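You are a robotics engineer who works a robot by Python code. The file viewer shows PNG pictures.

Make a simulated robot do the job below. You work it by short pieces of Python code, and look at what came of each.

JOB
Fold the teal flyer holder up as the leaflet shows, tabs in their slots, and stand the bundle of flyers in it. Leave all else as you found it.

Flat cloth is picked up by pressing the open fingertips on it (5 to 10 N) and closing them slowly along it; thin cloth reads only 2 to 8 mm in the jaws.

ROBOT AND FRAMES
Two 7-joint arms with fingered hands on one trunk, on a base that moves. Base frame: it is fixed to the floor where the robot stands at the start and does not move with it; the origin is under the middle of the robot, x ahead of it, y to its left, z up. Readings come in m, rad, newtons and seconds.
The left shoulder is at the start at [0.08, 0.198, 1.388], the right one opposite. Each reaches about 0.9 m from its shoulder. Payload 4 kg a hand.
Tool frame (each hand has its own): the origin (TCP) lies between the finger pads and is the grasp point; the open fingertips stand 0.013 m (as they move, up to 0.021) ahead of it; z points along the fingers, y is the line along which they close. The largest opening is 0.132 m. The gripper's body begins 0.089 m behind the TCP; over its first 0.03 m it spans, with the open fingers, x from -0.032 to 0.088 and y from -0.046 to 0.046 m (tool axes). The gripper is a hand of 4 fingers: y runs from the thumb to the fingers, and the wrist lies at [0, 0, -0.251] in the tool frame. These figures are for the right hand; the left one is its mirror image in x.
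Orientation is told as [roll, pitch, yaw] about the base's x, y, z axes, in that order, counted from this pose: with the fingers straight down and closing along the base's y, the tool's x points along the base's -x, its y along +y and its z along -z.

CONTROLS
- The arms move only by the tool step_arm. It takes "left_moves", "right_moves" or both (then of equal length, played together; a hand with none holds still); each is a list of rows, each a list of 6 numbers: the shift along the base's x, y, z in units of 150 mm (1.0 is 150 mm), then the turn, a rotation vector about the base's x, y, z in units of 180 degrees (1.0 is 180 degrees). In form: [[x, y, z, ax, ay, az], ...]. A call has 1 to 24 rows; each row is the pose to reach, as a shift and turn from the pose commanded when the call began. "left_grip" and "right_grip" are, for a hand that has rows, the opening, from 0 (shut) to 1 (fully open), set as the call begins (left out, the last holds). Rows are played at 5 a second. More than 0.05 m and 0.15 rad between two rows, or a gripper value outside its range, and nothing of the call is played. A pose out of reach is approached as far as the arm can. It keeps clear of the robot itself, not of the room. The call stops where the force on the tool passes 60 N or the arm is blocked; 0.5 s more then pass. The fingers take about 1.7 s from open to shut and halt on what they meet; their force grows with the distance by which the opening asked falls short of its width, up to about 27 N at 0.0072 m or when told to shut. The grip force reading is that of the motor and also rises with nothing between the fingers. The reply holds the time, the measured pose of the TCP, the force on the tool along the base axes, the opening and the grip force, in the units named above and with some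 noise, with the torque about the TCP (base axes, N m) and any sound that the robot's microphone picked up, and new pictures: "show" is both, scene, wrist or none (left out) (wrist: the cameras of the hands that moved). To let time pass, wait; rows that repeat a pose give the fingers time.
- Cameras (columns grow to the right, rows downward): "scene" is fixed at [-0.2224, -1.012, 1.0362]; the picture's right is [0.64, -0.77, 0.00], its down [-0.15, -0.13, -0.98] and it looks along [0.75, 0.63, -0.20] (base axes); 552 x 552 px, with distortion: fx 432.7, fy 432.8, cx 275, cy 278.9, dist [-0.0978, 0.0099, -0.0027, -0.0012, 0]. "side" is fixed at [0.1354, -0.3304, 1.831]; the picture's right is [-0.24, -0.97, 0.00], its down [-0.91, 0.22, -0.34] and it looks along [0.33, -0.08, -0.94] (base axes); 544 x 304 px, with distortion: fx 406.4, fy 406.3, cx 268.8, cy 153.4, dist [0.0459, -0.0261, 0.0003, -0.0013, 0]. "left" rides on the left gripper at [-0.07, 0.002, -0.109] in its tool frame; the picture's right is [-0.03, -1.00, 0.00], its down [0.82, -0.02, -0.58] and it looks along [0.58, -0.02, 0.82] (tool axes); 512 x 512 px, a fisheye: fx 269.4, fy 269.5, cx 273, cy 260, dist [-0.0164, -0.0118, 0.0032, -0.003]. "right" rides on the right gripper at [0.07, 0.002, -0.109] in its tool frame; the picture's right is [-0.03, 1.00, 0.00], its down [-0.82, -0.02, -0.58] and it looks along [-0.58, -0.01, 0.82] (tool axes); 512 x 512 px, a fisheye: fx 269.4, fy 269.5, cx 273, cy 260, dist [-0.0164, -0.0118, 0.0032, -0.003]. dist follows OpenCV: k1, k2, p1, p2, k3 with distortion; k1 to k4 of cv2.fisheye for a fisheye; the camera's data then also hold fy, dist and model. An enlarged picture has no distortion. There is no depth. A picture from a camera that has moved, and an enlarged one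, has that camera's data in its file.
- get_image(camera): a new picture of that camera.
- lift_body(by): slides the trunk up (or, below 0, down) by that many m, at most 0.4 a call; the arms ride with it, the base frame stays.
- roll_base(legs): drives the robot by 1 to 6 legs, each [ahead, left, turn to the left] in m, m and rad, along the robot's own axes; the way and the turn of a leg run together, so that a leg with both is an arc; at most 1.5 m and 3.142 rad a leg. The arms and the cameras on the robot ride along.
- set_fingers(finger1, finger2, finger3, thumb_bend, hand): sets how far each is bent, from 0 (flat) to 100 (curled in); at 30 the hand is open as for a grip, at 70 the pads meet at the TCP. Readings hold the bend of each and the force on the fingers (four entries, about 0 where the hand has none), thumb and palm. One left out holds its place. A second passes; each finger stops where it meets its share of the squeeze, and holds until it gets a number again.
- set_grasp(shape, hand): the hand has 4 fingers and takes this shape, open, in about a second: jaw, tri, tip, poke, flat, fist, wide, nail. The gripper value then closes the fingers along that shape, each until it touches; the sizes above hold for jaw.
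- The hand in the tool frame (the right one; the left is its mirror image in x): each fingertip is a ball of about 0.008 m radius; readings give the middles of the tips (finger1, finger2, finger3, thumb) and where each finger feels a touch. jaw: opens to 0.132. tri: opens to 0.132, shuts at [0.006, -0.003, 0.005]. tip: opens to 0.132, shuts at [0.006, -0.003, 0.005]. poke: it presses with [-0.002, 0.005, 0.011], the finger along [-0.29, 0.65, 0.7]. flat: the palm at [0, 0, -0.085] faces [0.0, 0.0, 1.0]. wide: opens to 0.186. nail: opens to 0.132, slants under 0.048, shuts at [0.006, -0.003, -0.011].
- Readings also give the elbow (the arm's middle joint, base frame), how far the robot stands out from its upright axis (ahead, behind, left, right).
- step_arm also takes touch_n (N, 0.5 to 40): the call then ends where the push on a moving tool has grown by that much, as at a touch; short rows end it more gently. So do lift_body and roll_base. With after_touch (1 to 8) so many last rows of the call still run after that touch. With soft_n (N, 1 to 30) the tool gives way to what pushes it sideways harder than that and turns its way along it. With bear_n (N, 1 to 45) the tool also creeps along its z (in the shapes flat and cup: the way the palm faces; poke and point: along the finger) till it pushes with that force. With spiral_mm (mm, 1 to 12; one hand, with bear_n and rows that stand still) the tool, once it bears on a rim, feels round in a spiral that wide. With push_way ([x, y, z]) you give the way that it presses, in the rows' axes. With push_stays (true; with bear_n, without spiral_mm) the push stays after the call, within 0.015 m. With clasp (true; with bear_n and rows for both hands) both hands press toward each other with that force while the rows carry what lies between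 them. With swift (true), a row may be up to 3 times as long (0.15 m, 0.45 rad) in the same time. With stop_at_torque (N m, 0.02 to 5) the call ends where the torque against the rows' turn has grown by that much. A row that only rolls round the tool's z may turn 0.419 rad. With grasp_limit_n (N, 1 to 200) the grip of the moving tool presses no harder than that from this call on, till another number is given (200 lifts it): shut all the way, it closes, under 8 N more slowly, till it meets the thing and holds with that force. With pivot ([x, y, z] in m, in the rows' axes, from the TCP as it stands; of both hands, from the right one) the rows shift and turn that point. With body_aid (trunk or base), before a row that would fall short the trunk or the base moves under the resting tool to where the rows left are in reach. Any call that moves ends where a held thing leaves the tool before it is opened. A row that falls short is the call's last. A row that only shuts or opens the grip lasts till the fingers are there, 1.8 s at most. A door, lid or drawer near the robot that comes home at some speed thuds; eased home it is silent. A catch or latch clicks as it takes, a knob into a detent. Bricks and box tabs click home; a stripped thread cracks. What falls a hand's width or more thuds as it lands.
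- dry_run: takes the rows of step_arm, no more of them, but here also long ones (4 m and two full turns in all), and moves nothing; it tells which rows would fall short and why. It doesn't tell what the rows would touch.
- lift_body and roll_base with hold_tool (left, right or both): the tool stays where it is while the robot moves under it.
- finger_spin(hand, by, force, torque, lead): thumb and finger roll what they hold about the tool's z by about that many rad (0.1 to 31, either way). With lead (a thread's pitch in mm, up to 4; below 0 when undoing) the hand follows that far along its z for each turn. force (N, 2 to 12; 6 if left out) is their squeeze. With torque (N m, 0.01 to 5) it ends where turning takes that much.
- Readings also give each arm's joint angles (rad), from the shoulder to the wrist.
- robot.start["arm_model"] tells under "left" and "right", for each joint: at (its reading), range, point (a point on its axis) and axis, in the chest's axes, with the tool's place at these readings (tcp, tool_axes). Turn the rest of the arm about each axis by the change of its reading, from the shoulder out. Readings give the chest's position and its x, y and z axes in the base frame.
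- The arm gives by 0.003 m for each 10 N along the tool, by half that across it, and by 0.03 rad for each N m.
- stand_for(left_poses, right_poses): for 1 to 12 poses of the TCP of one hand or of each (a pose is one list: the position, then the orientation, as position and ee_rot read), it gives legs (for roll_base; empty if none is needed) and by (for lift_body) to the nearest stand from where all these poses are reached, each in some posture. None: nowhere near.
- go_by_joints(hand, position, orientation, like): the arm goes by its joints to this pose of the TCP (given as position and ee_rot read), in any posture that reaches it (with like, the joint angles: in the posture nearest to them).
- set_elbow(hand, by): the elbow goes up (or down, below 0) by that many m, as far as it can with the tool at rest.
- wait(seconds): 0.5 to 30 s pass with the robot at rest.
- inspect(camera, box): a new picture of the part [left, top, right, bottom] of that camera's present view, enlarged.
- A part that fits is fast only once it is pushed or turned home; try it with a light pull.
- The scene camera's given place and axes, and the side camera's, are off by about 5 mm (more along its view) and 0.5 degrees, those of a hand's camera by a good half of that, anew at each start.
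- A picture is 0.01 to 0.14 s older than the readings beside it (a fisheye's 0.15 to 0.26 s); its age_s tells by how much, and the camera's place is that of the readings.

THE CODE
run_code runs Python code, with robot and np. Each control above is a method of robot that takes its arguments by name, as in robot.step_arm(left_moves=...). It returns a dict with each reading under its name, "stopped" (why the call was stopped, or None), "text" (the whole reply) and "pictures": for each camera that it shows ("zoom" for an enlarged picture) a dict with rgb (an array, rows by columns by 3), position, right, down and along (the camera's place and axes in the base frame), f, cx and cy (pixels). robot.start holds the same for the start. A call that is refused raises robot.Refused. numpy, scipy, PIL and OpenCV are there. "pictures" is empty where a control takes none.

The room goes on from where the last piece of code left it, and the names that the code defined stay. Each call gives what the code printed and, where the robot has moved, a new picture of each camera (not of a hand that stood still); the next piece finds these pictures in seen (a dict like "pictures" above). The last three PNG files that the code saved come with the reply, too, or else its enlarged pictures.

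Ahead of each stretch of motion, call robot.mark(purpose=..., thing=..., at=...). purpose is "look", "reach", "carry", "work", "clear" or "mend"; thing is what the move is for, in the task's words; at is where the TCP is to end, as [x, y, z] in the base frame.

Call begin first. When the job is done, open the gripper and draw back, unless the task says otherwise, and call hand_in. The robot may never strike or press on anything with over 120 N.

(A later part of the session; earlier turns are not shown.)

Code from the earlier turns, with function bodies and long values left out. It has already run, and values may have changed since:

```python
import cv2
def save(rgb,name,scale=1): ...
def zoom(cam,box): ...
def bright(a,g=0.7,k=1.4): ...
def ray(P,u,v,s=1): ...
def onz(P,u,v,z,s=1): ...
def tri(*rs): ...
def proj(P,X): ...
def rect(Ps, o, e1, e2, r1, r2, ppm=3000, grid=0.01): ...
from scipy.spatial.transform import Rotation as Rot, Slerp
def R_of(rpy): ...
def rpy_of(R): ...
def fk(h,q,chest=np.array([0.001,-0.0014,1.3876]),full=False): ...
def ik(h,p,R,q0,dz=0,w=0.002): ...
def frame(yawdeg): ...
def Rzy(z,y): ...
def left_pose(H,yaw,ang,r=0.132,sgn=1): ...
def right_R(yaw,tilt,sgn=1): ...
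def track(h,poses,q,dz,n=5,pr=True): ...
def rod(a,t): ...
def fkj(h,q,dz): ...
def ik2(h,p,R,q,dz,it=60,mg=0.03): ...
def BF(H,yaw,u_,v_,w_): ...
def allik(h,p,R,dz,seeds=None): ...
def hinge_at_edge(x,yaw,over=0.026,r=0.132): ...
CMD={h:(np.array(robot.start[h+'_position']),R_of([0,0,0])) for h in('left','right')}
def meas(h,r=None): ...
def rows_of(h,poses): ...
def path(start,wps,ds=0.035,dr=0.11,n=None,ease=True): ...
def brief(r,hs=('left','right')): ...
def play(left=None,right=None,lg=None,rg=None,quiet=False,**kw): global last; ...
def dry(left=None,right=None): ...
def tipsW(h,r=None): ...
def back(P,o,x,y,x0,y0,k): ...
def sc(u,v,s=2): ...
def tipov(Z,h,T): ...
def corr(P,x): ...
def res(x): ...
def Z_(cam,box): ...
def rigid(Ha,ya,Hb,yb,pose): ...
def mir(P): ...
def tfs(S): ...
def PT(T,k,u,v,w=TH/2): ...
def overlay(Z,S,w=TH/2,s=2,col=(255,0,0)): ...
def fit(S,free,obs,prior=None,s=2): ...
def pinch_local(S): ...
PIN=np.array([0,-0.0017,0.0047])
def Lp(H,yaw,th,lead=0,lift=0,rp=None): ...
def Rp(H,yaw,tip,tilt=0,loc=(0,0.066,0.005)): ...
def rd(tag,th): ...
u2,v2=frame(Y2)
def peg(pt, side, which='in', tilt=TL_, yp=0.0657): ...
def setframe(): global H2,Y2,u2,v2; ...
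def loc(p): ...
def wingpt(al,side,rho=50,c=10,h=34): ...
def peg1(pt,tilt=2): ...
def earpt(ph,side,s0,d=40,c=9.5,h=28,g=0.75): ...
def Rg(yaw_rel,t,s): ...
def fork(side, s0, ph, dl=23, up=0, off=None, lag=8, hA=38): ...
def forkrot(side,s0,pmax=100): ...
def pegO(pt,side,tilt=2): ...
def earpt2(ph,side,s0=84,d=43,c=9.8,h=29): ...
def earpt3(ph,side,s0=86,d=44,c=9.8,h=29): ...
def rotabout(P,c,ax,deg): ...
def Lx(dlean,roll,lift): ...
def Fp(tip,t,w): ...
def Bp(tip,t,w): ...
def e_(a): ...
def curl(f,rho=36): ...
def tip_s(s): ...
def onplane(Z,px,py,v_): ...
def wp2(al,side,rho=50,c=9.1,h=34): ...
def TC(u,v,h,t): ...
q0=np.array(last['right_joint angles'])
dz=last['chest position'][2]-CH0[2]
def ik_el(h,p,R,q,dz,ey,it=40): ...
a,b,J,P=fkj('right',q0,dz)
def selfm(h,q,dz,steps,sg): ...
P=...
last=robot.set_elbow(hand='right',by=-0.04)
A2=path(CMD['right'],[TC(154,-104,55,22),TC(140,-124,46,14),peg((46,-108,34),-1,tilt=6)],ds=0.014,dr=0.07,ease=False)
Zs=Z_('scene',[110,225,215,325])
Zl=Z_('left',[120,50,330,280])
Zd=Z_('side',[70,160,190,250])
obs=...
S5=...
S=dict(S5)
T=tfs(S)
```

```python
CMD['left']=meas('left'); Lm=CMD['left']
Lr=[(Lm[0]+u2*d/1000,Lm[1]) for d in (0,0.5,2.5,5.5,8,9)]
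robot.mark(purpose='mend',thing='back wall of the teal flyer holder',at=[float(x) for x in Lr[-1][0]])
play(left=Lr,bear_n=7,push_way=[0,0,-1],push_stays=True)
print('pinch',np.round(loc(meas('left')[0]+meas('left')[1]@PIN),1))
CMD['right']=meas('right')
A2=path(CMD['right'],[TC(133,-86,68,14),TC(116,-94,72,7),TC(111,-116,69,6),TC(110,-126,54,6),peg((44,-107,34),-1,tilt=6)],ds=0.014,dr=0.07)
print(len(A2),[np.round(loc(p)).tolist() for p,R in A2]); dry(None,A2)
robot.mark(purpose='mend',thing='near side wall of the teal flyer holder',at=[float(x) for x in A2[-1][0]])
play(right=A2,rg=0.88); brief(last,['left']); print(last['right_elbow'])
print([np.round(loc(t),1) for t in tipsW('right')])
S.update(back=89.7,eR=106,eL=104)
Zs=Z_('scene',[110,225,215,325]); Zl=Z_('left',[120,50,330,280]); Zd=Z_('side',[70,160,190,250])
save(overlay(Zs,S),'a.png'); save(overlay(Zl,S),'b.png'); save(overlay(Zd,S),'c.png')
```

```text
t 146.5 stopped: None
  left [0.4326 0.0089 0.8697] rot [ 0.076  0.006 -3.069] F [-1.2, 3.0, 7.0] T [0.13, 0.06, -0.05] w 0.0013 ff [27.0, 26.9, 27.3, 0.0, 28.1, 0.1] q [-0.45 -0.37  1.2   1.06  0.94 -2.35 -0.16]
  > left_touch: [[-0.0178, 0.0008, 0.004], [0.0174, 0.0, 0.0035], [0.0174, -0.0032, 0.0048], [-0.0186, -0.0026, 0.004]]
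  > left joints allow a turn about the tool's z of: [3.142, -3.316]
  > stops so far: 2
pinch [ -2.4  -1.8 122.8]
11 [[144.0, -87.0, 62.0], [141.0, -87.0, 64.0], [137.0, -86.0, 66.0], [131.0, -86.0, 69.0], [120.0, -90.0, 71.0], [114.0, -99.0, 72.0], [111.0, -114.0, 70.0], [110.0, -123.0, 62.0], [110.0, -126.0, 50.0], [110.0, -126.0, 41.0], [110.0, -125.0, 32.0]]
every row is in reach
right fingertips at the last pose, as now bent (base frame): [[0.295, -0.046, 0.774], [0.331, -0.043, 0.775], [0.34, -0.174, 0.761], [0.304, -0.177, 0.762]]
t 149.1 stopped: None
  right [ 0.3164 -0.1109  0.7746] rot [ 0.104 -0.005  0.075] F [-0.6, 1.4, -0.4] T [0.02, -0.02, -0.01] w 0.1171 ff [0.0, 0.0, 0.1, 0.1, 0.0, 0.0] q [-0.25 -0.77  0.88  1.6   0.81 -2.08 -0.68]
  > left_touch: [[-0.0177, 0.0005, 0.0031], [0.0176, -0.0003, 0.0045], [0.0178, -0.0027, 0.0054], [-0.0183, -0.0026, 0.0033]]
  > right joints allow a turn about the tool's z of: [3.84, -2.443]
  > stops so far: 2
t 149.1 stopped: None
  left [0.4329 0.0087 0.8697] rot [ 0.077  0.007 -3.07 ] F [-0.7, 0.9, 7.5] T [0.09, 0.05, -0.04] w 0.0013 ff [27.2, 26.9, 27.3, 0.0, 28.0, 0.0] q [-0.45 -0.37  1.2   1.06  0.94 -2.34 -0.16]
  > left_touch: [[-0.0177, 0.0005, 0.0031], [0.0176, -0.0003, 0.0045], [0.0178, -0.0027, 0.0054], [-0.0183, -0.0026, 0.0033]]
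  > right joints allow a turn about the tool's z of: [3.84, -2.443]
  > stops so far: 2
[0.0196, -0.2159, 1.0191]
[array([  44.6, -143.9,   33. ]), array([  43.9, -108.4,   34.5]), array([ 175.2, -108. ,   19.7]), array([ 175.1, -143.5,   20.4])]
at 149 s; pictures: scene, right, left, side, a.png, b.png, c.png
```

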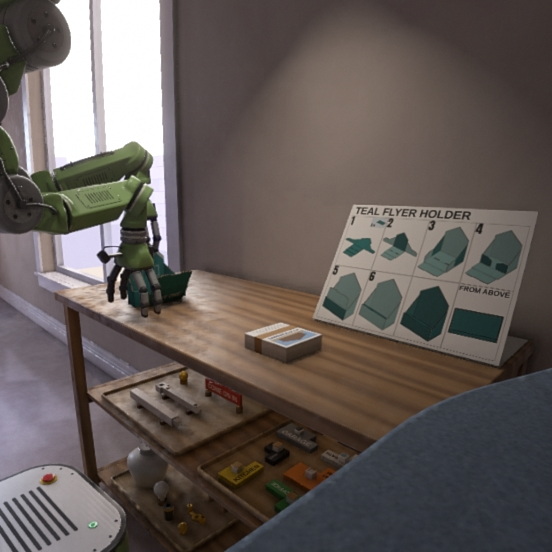

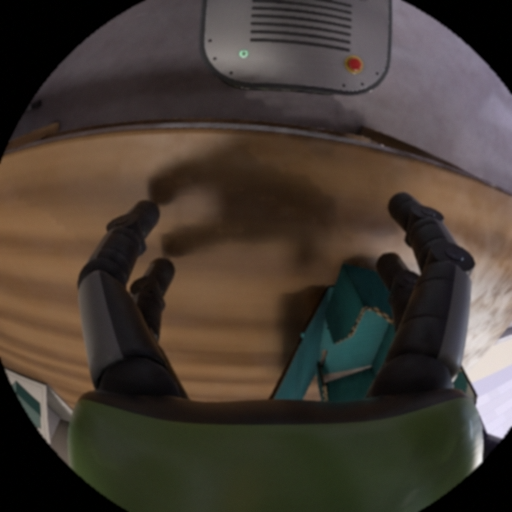

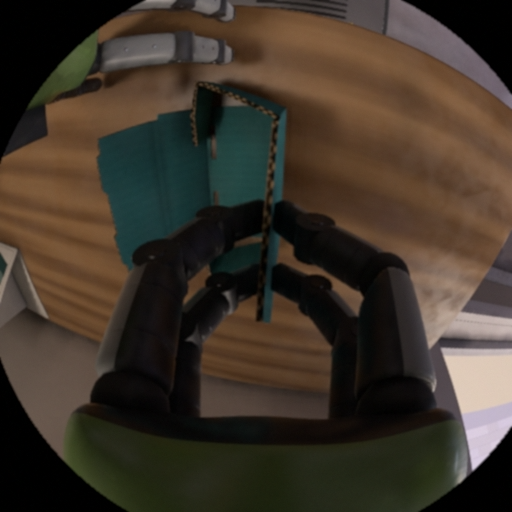

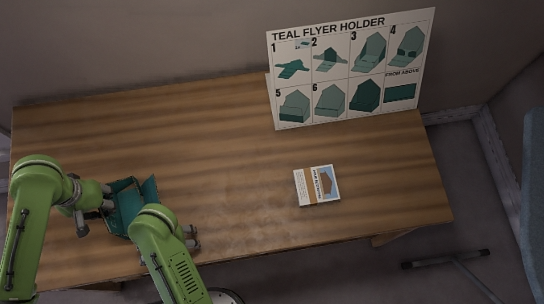

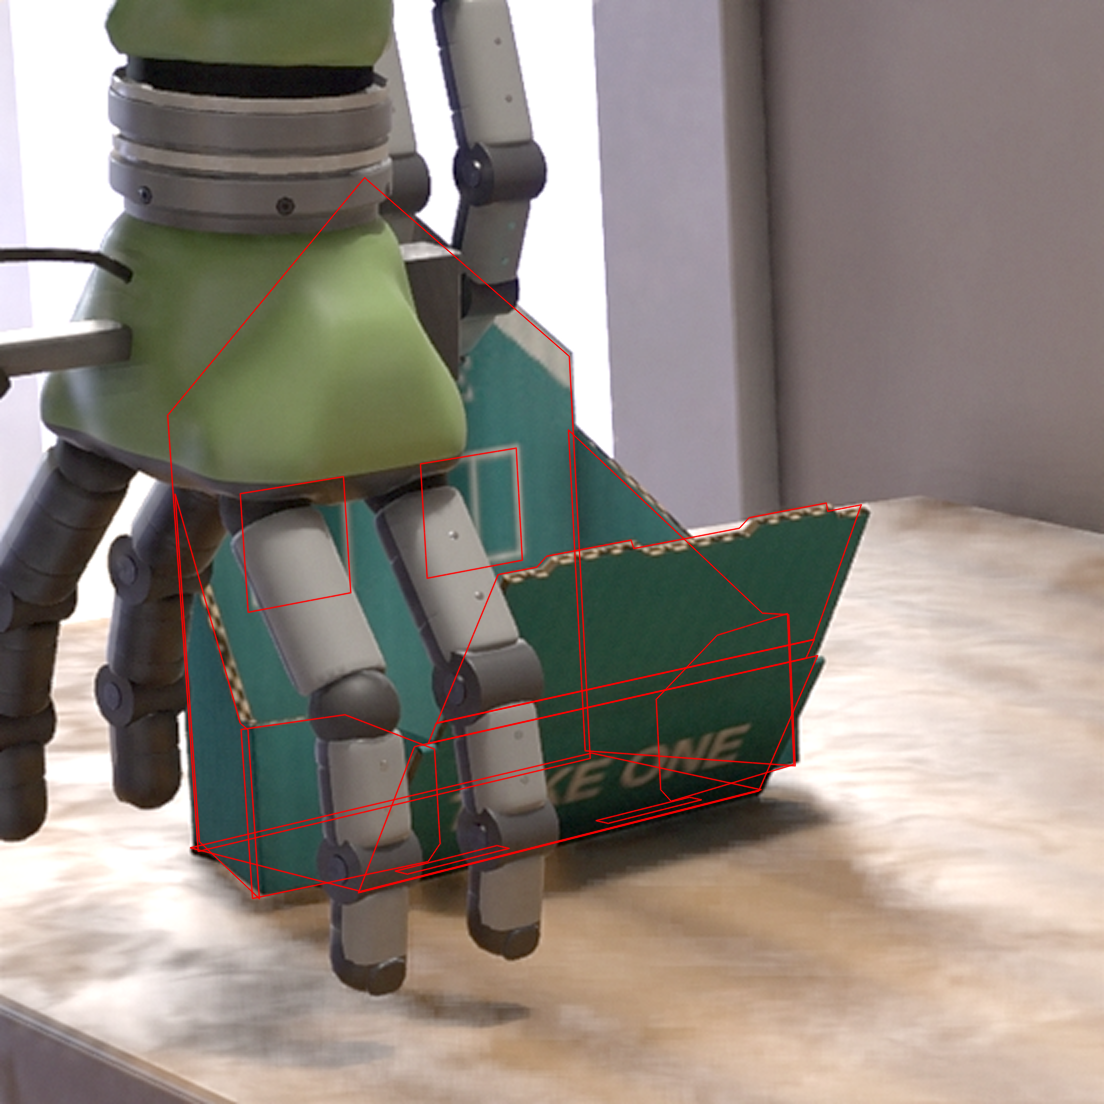

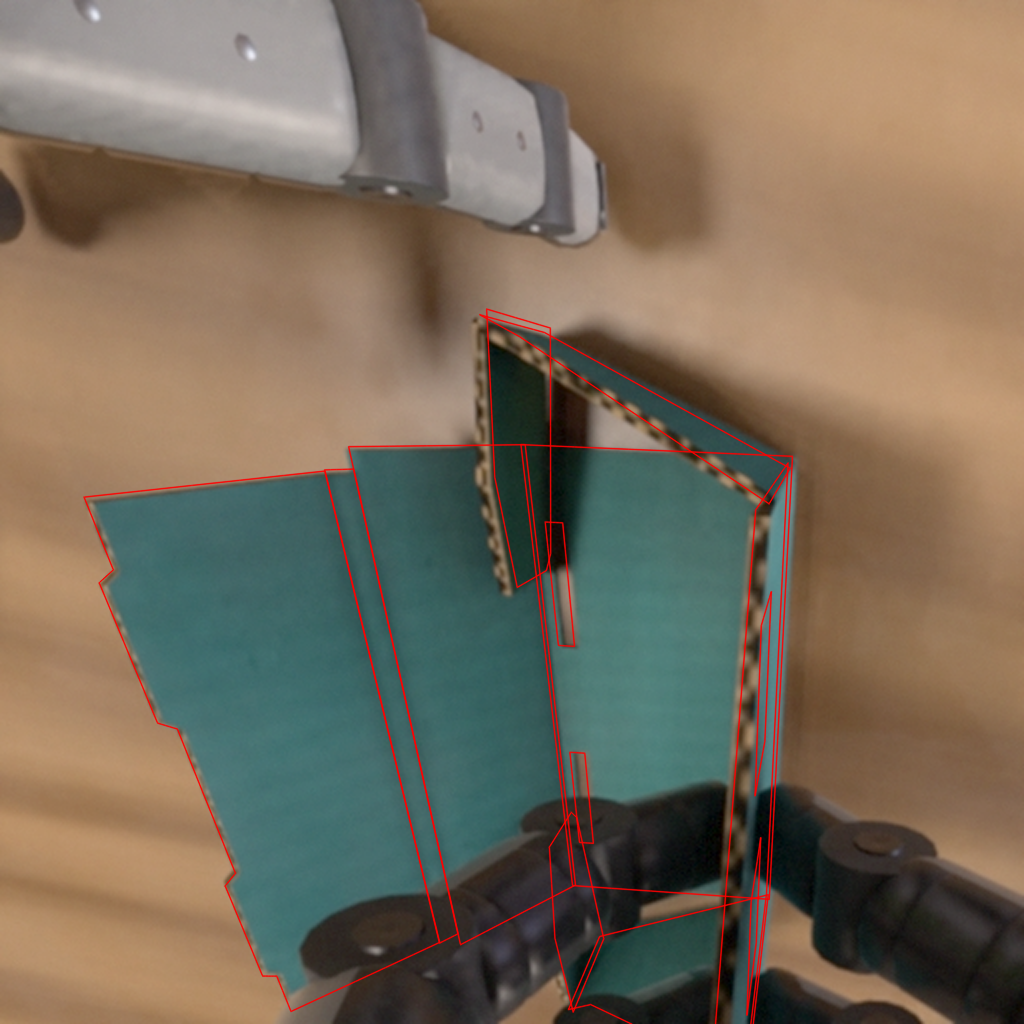

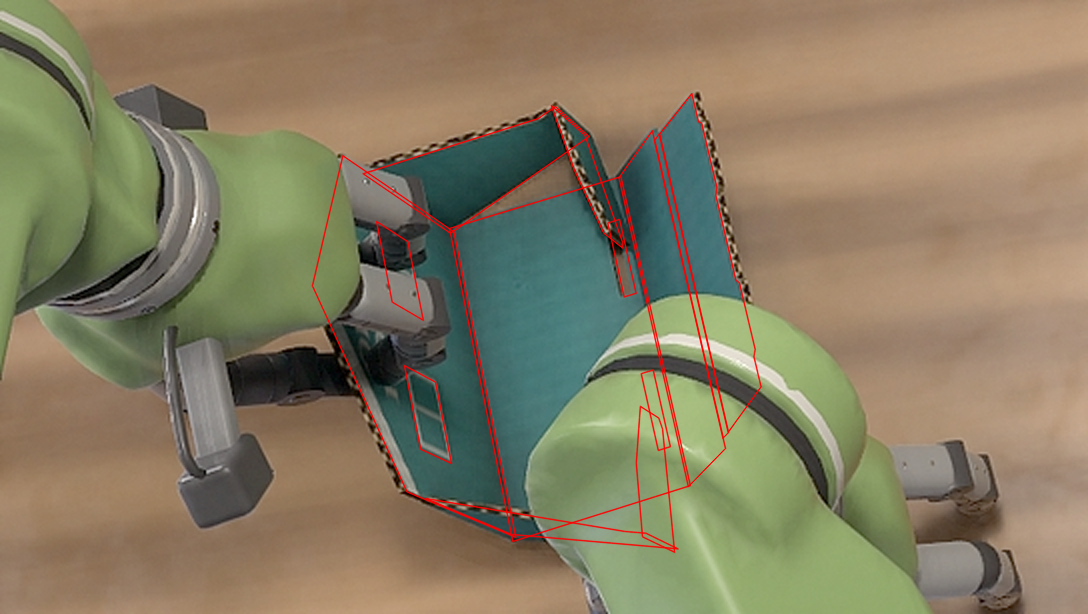

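```python
A3=path(CMD['right'],[peg(wp2(a,-1),-1,tilt=6) for a in (69,82,96,110,124,136,145)],ds=0.010)
print(len(A3))
robot.mark(purpose='mend',thing='near side wall of the teal flyer holder',at=[float(x) for x in A3[-1][0]])
play(right=A3)
print([np.round(loc(t),1) for t in tipsW('right')]); brief(last,['left'])
S5=dict(S); S5.update(sR=145,eR=78)
Zs=Z_('scene',[110,225,215,325]); Zl=Z_('left',[150,70,310,250]); Zr=Z_('right',[250,100,500,350])
save(overlay(Zs,S5),'a.png'); save(overlay(Zl,S5),'b.png'); save(overlay(Zr,S5),'c.png')
```

```text
11
t 151.8 stopped: None
  right [ 0.3949 -0.0968  0.7749] rot [ 0.104 -0.005  0.077] F [-1.4, 0.8, 0.3] T [-0.01, 0.01, 0.04] w 0.1171 ff [0.1, 0.6, 0.0, 0.0, 0.0, 0.1] q [-0.23 -0.5   0.88  1.34  0.83 -2.11 -0.68]
  > left_touch: [[-0.0176, -0.0001, 0.0041], [0.0181, 0.0001, 0.0041], [0.0188, -0.0034, 0.0051], [-0.0179, -0.0032, 0.0036]]
  > right_touch: [-, [-0.0232, 0.0732, 0.0049], -, -]
  > right joints allow a turn about the tool's z of: [3.84, -2.443]
  > stops so far: 2
[array([ 36. , -64.8,  33.3]), array([ 36.3, -29.5,  33.5]), array([166.5, -28.5,  20. ]), array([166.5, -64. ,  20.7])]
t 151.8 stopped: None
  left [0.4333 0.0071 0.871 ] rot [ 0.077  0.004 -3.071] F [-0.4, 1.2, 6.8] T [0.07, 0.07, -0.02] w 0.0013 ff [27.2, 26.9, 27.3, 0.0, 28.0, 0.0] q [-0.45 -0.37  1.2   1.06  0.94 -2.34 -0.16]
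  > left_touch: [[-0.0176, -0.0001, 0.0041], [0.0181, 0.0001, 0.0041], [0.0188, -0.0034, 0.0051], [-0.0179, -0.0032, 0.0036]]
  > right_touch: [-, [-0.0232, 0.0732, 0.0049], -, -]
  > right joints allow a turn about the tool's z of: [3.84, -2.443]
  > stops so far: 2
at 152 s; pictures: scene, right, side, a.png, b.png, c.png
```

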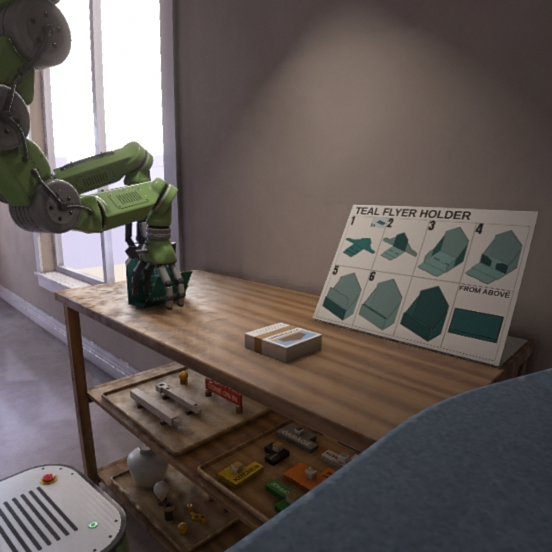

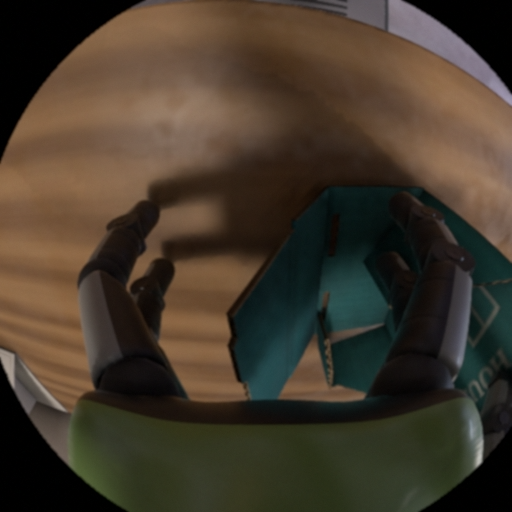

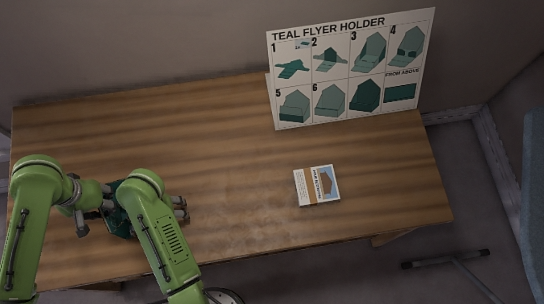

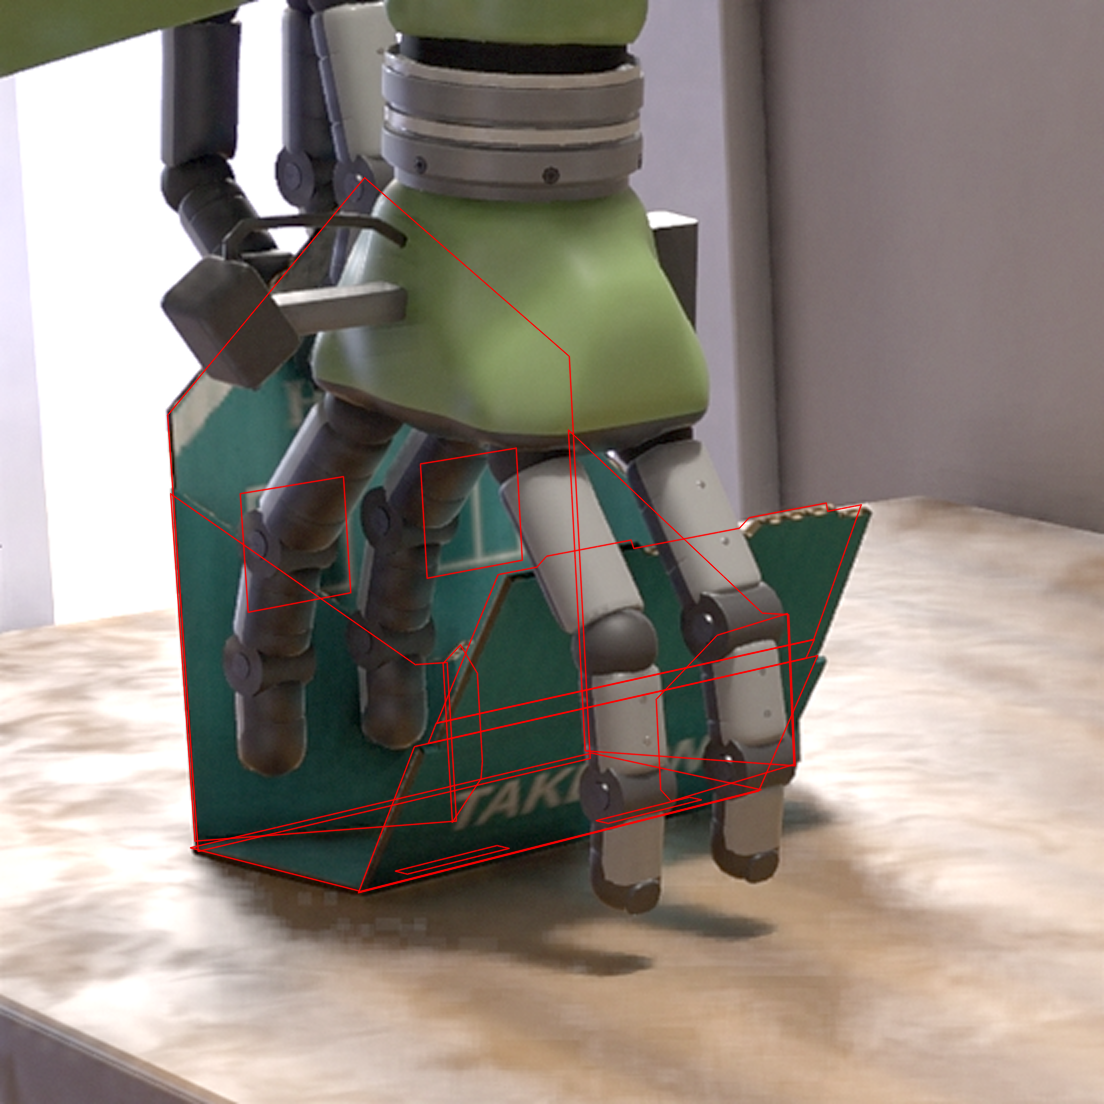

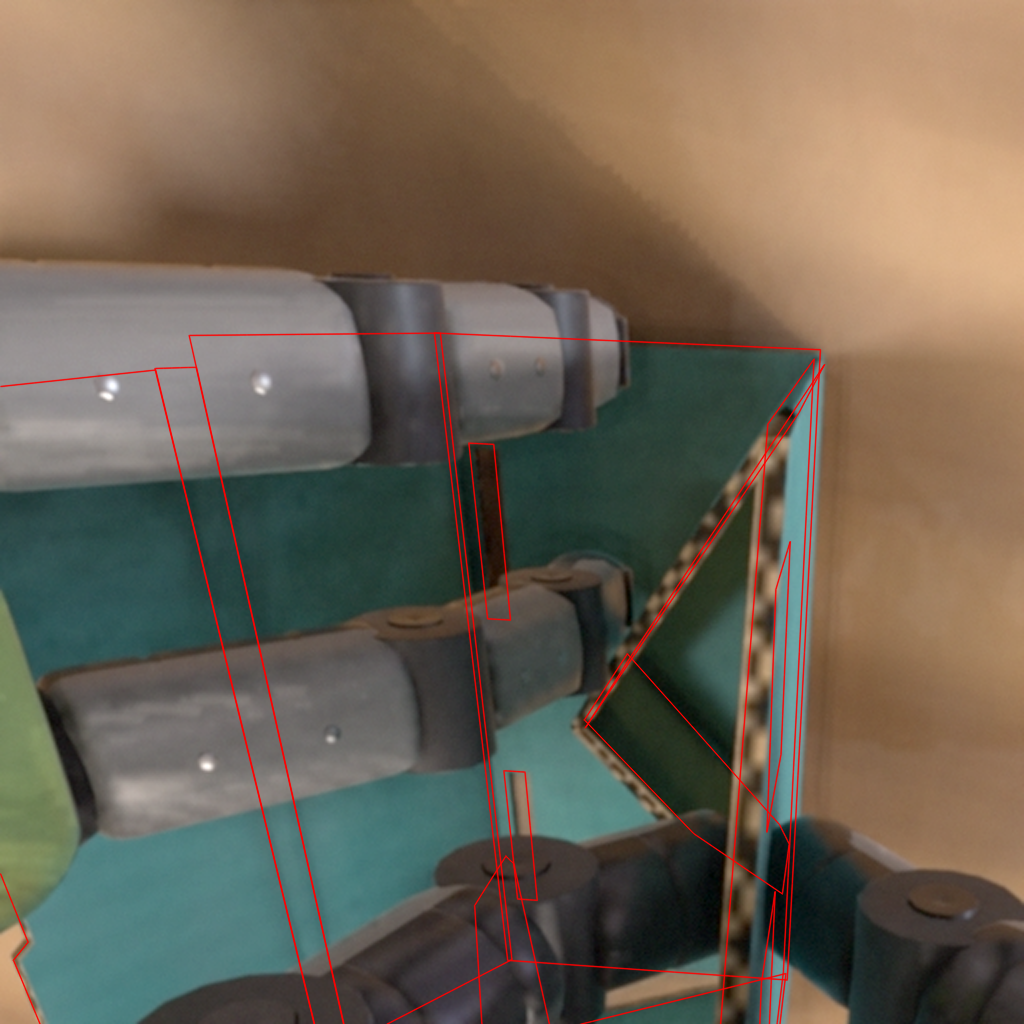

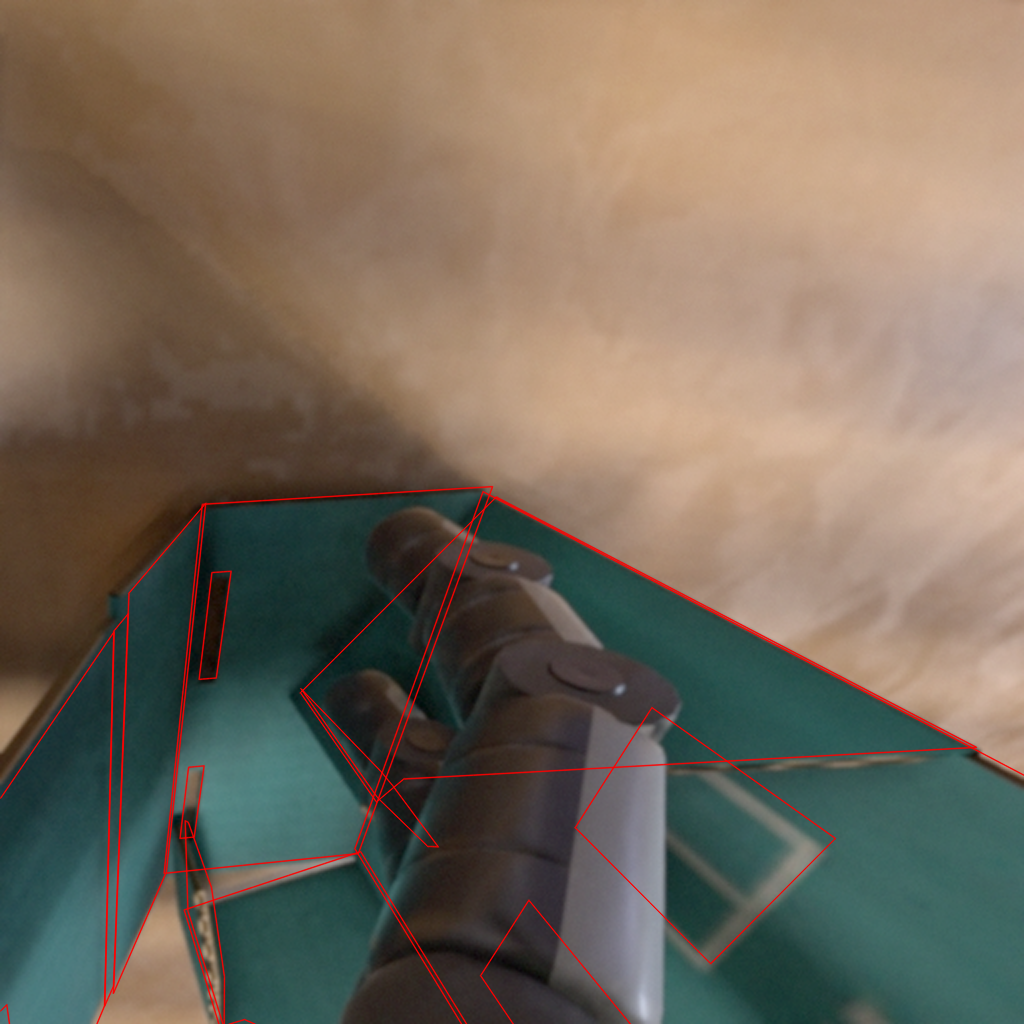

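```python
A4=path(CMD['right'],[peg(wp2(a,-1),-1,tilt=6) for a in (132,118,104,90)]+[peg(wp2(77,-1,h=40),-1,tilt=6)],ds=0.011)
print(len(A4))
play(right=A4)
print([np.round(loc(t),1) for t in tipsW('right')])
S5=dict(S); S5.update(sR=85,eR=91)
Zs=Z_('scene',[110,225,215,325]); Zl=Z_('left',[150,70,310,250]); Zr=Z_('right',[250,150,500,400])
save(overlay(Zs,S5),'a.png'); save(overlay(Zl,S5),'b.png'); save(overlay(Zr,S5),'c.png')
```

```text
7
t 154.0 stopped: None
  right [ 0.3402 -0.1104  0.7802] rot [ 0.106 -0.005  0.075] F [-0.2, -0.9, 0.0] T [-0.03, 0.0, -0.02] w 0.117 ff [0.0, 0.1, 0.1, 0.0, 0.0, 0.1] q [-0.22 -0.71  0.92  1.52  0.83 -2.12 -0.68]
  > left_touch: [[-0.0182, -0.0002, 0.0047], [0.0187, 0.0004, 0.0041], [0.0174, -0.003, 0.0049], [-0.0183, -0.0033, 0.0042]]
  > right joints allow a turn about the tool's z of: [3.84, -2.443]
  > stops so far: 2
[array([  45.7, -120.2,   38.7]), array([ 44.9, -84.7,  39.6]), array([176.3, -84.2,  25.2]), array([ 176.2, -119.7,   25.9])]
at 154 s; pictures: scene, right, side, a.png, b.png, c.png
```

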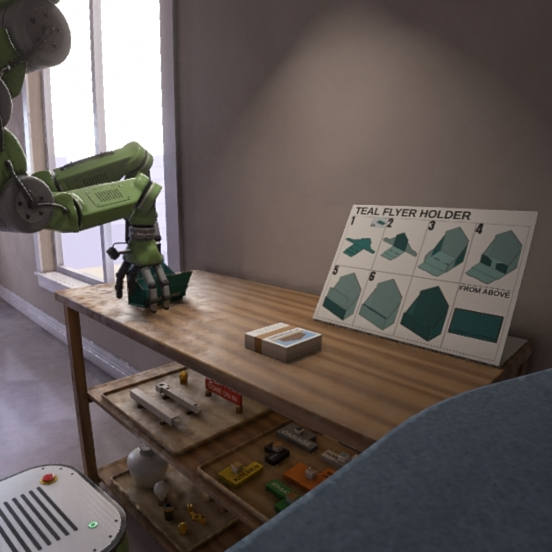

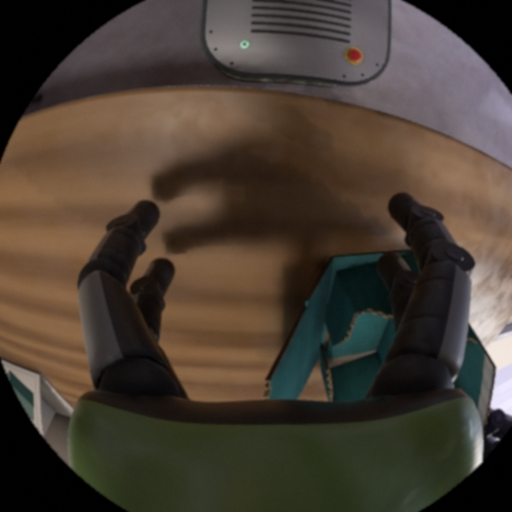

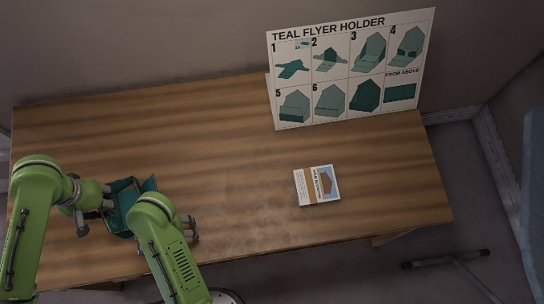

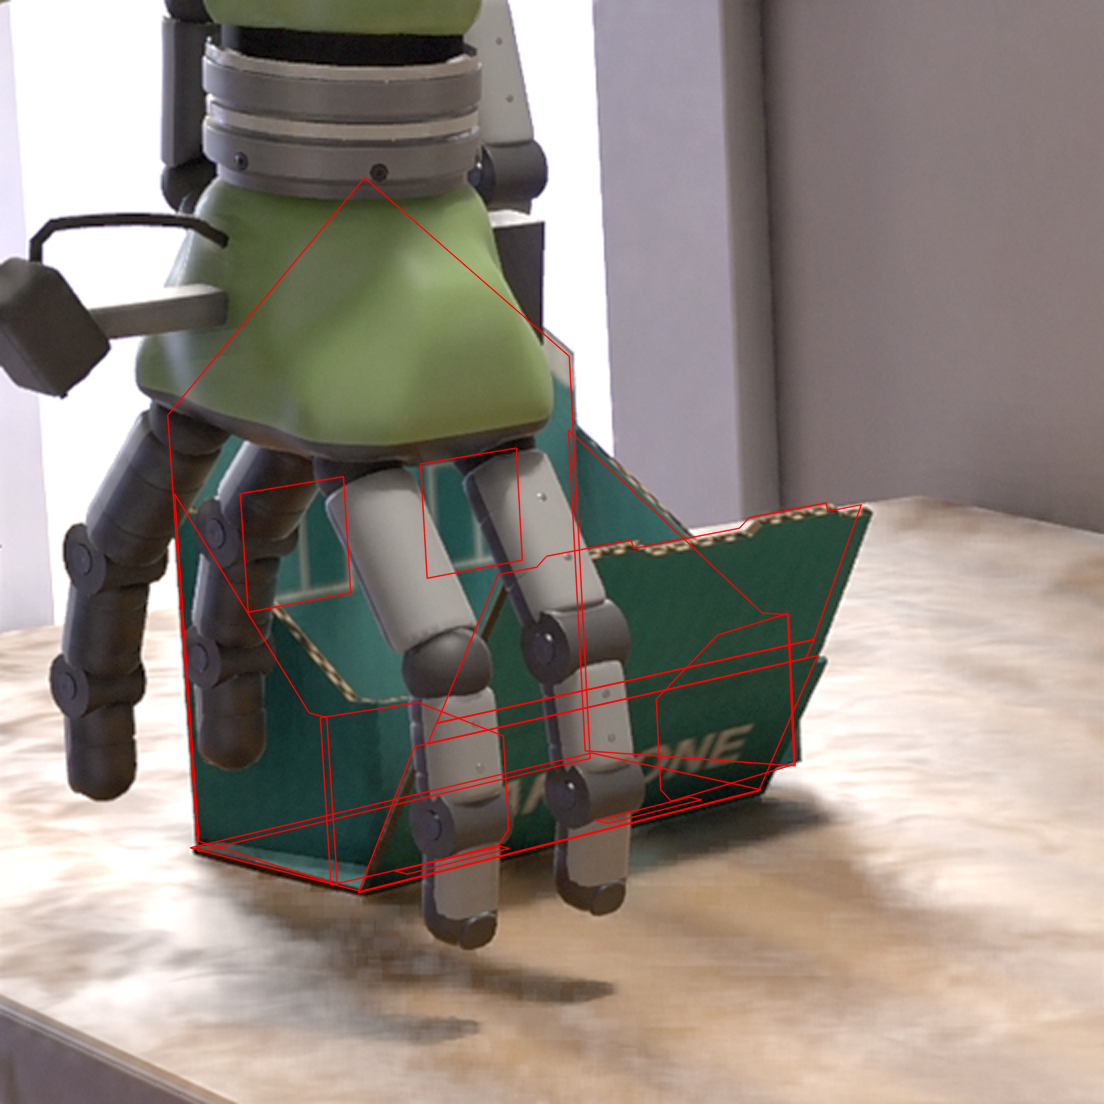

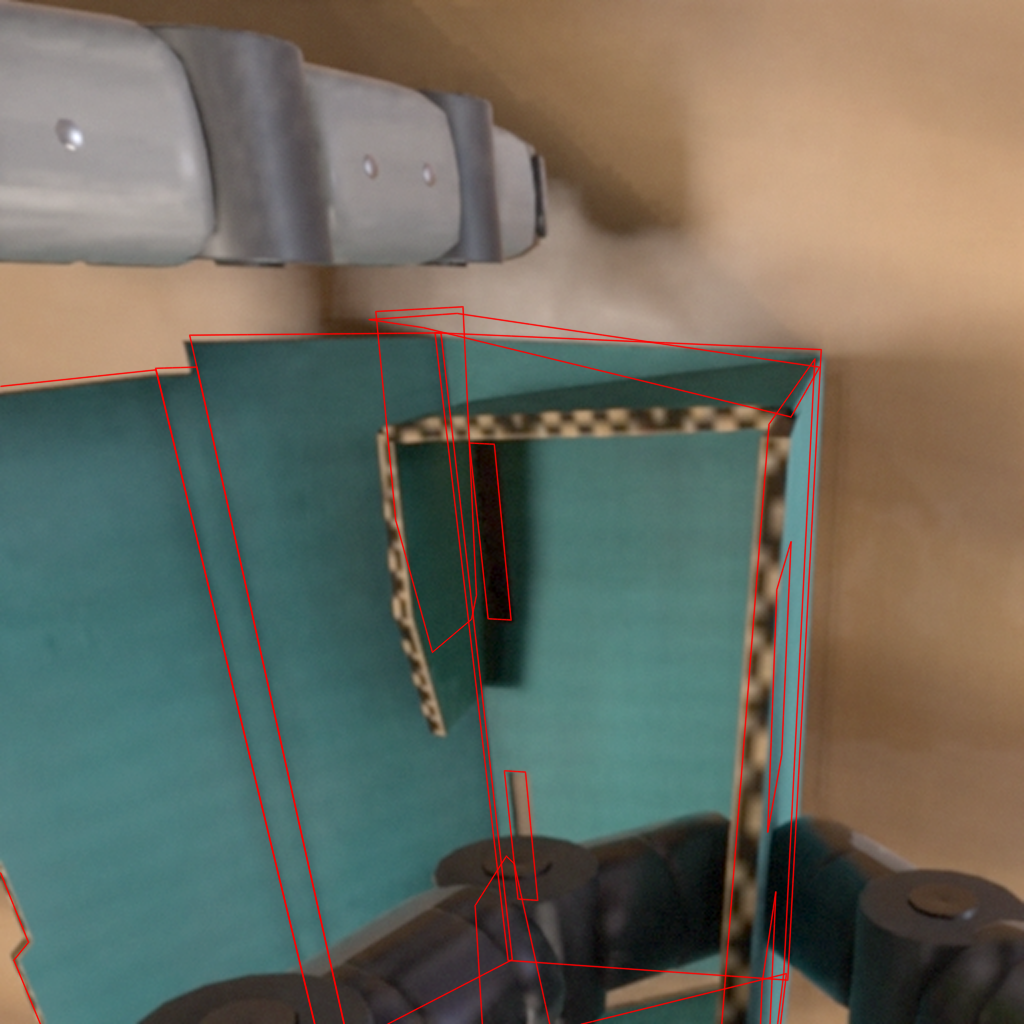

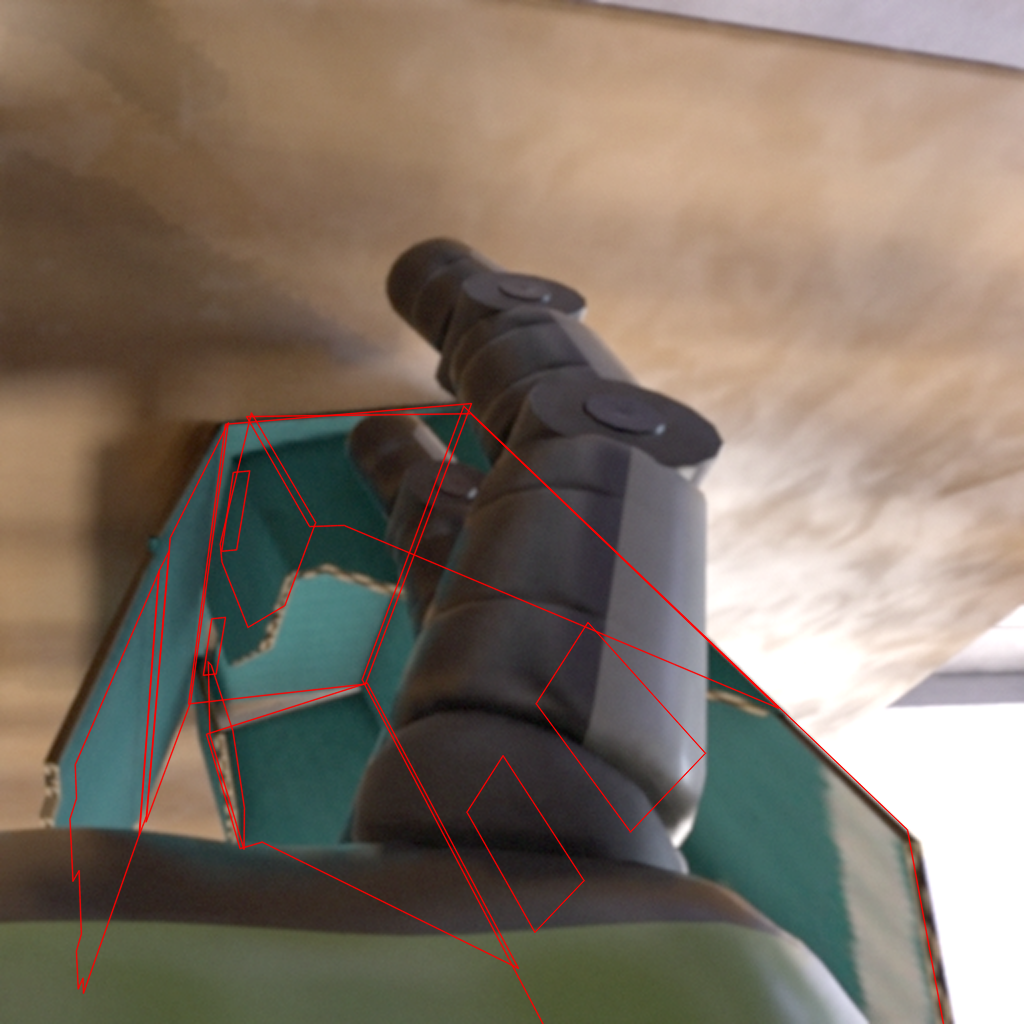

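```python
Zl2=Z_('left',[190,130,260,210]); 
obs=[(Zl,'sR',(-45,-129,-1.1),(378,432)),(Zl,'eR',(-31,-181.2,0),(438,735)),(Zl,'eR',(-44,-157,0),(399,610)),(Zl,'sR',(-93.5,-63.8,-1.1),(785,408)),(Zl,'front',(118.4,-65.3),(186,340)),(Zl,'base',(61,-16.2),(511,620)),(Zl,'base',(0,-65.3),(820,355)),(Zl,'base',(70,-65.3),(437,334)),
(Zs,'base',(0,-65.3,0),(194,852)),(Zs,'inner',(170.6,58.4,-1.1),(873,513)),(Zs,'front',(118.4,65.3,-1.1),(827,659)),(Zs,'front',(70,-65.3,0),(363,892)),(Zs,'sR',(-45,-121,0),(356,700))]
S5=fit(S5,['x','y','yaw','back','sR','eR','front'],obs)
T=tfs(S5); print('ear tip',np.round(loc(PT(T,'eR',-2.3,-177.5,-1.1)),1),np.round(loc(PT(T,'eR',-6.3,-181.2,-1.1)),1),'hinge',np.round(loc(PT(T,'base',70,0,0)),1))
save(overlay(Zl,S5),'a.png'); save(cv2.resize(bright(Zl2['rgb']),None,fx=2,fy=2,interpolation=cv2.INTER_CUBIC),'b.png')
```

```text
{'x': 0.4356, 'y': 0.0074, 'yaw': -86.3, 'back': 90.0, 'sR': 98.2, 'eR': 77.6, 'front': 57.5} res mm [ 0.8 -1.1 -0.4 -0.1  0.6  1.8 -0.1 -0.4  0.  -0.2 -0.5  0.6 -0.2  0.1 -0.6  0.5  0.  -0.3 -0.2 -0.2  0.   0.7  0.1  0.7 -1.   1.1]
ear tip [69.7 -5.5  2.3] [70.  -1.8  6.3] hinge [70.6  0.7 -0.1]
at 154 s; pictures: a.png, b.png
```

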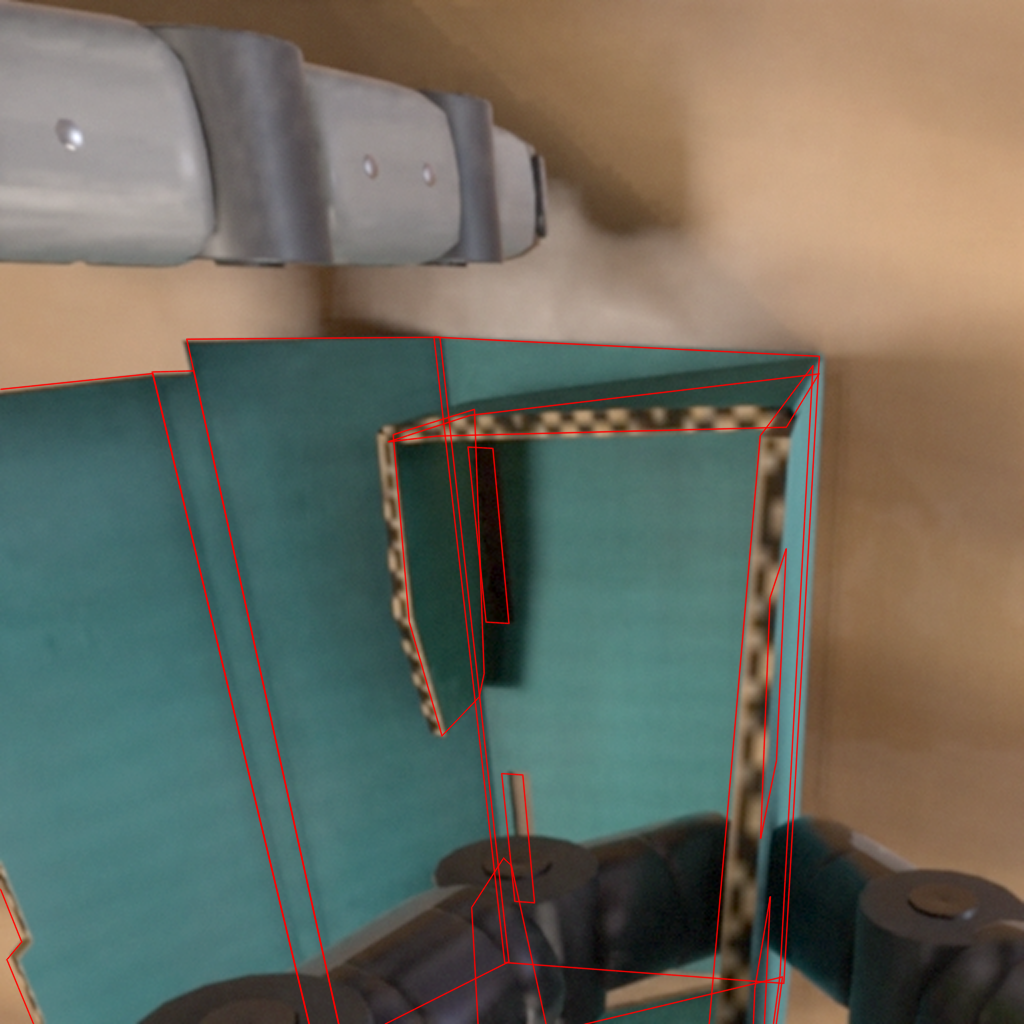

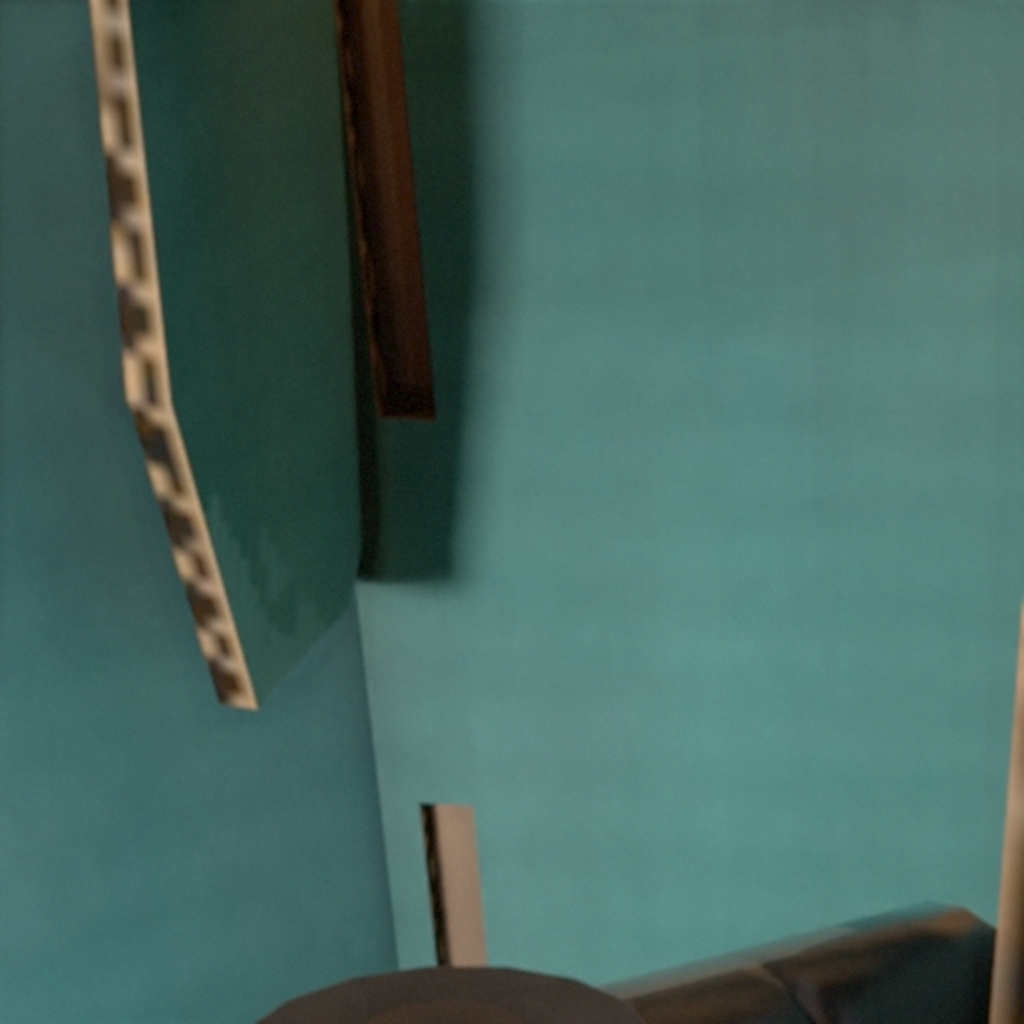

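```python
S.update(x=0.4353,y=0.0075,yaw=-86.2,back=90,sR=98,eR=77.6,front=57.5); setframe()
def Mp(u,v,h): return Bp((u,v,h),6,115.4)
B1=path(CMD['right'],[Mp(50,-99,59),Mp(52,-80,72),Mp(52,-45,73),Mp(50,-24,64),Mp(48,-22,44),Mp(48,-27,38)],ds=0.02)
B1+=path(B1[-1],[Mp(48,-38.6,38)],n=3)
B2=path(B1[-1],[Mp(48,-32,46),Mp(51,-18,68),Mp(52,40,74),Mp(51,100,73),Mp(48,118,60),Mp(46,116,41),Mp(47,106,36)],ds=0.028)
B2+=path(B2[-1],[Mp(49.5,96,36),Mp(50.3,88.5,36)],n=4)
B2+=path(B2[-1],[Mp(50,101,40)],n=3)
print(len(B1),len(B2)); dry(None,B1); dry(None,B2)
robot.mark(purpose='mend',thing='near side wall of the teal flyer holder',at=[float(x) for x in B1[-1][0]])
play(right=B1); print([np.round(loc(t),1) for t in tipsW('right')])
Zl0=Z_('left',[150,70,310,250]); S5=dict(S); S5.update(sR=88,eR=88); save(overlay(Zl0,S5),'a.png')
if not last['stopped'] and max(last['right_finger forces'])<3:
    robot.mark(purpose='mend',thing='far side wall of the teal flyer holder',at=[float(x) for x in B2[-1][0]])
    play(right=B2); print([np.round(loc(t),1) for t in tipsW('right')]); brief(last,['left'])
S5.update(sL=89,eL=87)
Zl=Z_('left',[130,70,330,300]); Zr=Z_('right',[230,30,500,300]); Zs=Z_('scene',[110,225,215,325])
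save(overlay(Zl,S5),'b.png'); save(overlay(Zr,S5),'c.png')
```

```text
11 16
every row is in reach
right fingertips at the last pose, as now bent (base frame): [[0.382, -0.044, 0.778], [0.418, -0.042, 0.779], [0.427, -0.173, 0.765], [0.391, -0.175, 0.766]]
every row is in reach
right fingertips at the last pose, as now bent (base frame): [[0.521, -0.037, 0.78], [0.557, -0.034, 0.781], [0.566, -0.165, 0.767], [0.53, -0.168, 0.768]]
t 156.5 stopped: None
  right [ 0.4044 -0.1093  0.7764] rot [0.104 0.    0.062] F [0.1, 0.4, -0.6] T [0.0, -0.02, 0.0] w 0.117 ff [0.2, 0.0, 0.1, 0.1, 0.1, 0.0] q [-0.19 -0.48  0.9   1.32  0.85 -2.14 -0.68]
  > left_touch: [[-0.0178, 0.0008, 0.004], [0.0184, -0.0001, 0.0037], [0.0176, -0.003, 0.0052], [-0.0177, -0.0033, 0.0037]]
  > right joints allow a turn about the tool's z of: [3.84, -2.443]
  > stops so far: 2
[array([ 48.5, -55.8,  34.8]), array([ 48.1, -20.3,  35.6]), array([179.5, -21.2,  21.4]), array([179. , -56.7,  22.3])]
t 160.0 stopped: None
  right [ 0.5441 -0.1029  0.7786] rot [0.107 0.003 0.064] F [0.5, 0.7, 0.6] T [-0.01, 0.03, -0.02] w 0.1173 ff [0.0, 0.0, 0.0, 0.0, 0.0, 0.1] q [-0.15  0.11  0.69  0.86  0.78 -2.02 -0.81]
  > left_touch: [[-0.0176, -0.0005, 0.0052], [0.0176, 0.0002, 0.0038], [0.0182, -0.0035, 0.005], [-0.0174, -0.0033, 0.0048]]
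  > right joints allow a turn about the tool's z of: [4.014, -2.269]
  > stops so far: 2
[array([51.4, 83.9, 37.3]), array([ 50.9, 119.4,  38. ]), array([182.3, 118.8,  23.3]), array([181.9,  83.3,  24.4])]
t 160.0 stopped: None
  left [0.4331 0.0067 0.871 ] rot [ 0.079  0.005 -3.071] F [-0.5, 1.2, 6.5] T [0.08, 0.05, 0.0] w 0.0013 ff [27.4, 27.0, 27.3, 0.0, 28.1, 0.0] q [-0.46 -0.39  1.24  1.04  0.93 -2.34 -0.16]
  > left_touch: [[-0.0176, -0.0005, 0.0052], [0.0176, 0.0002, 0.0038], [0.0182, -0.0035, 0.005], [-0.0174, -0.0033, 0.0048]]
  > right joints allow a turn about the tool's z of: [4.014, -2.269]
  > stops so far: 2
at 160 s; pictures: scene, right, side, a.png, b.png, c.png
```

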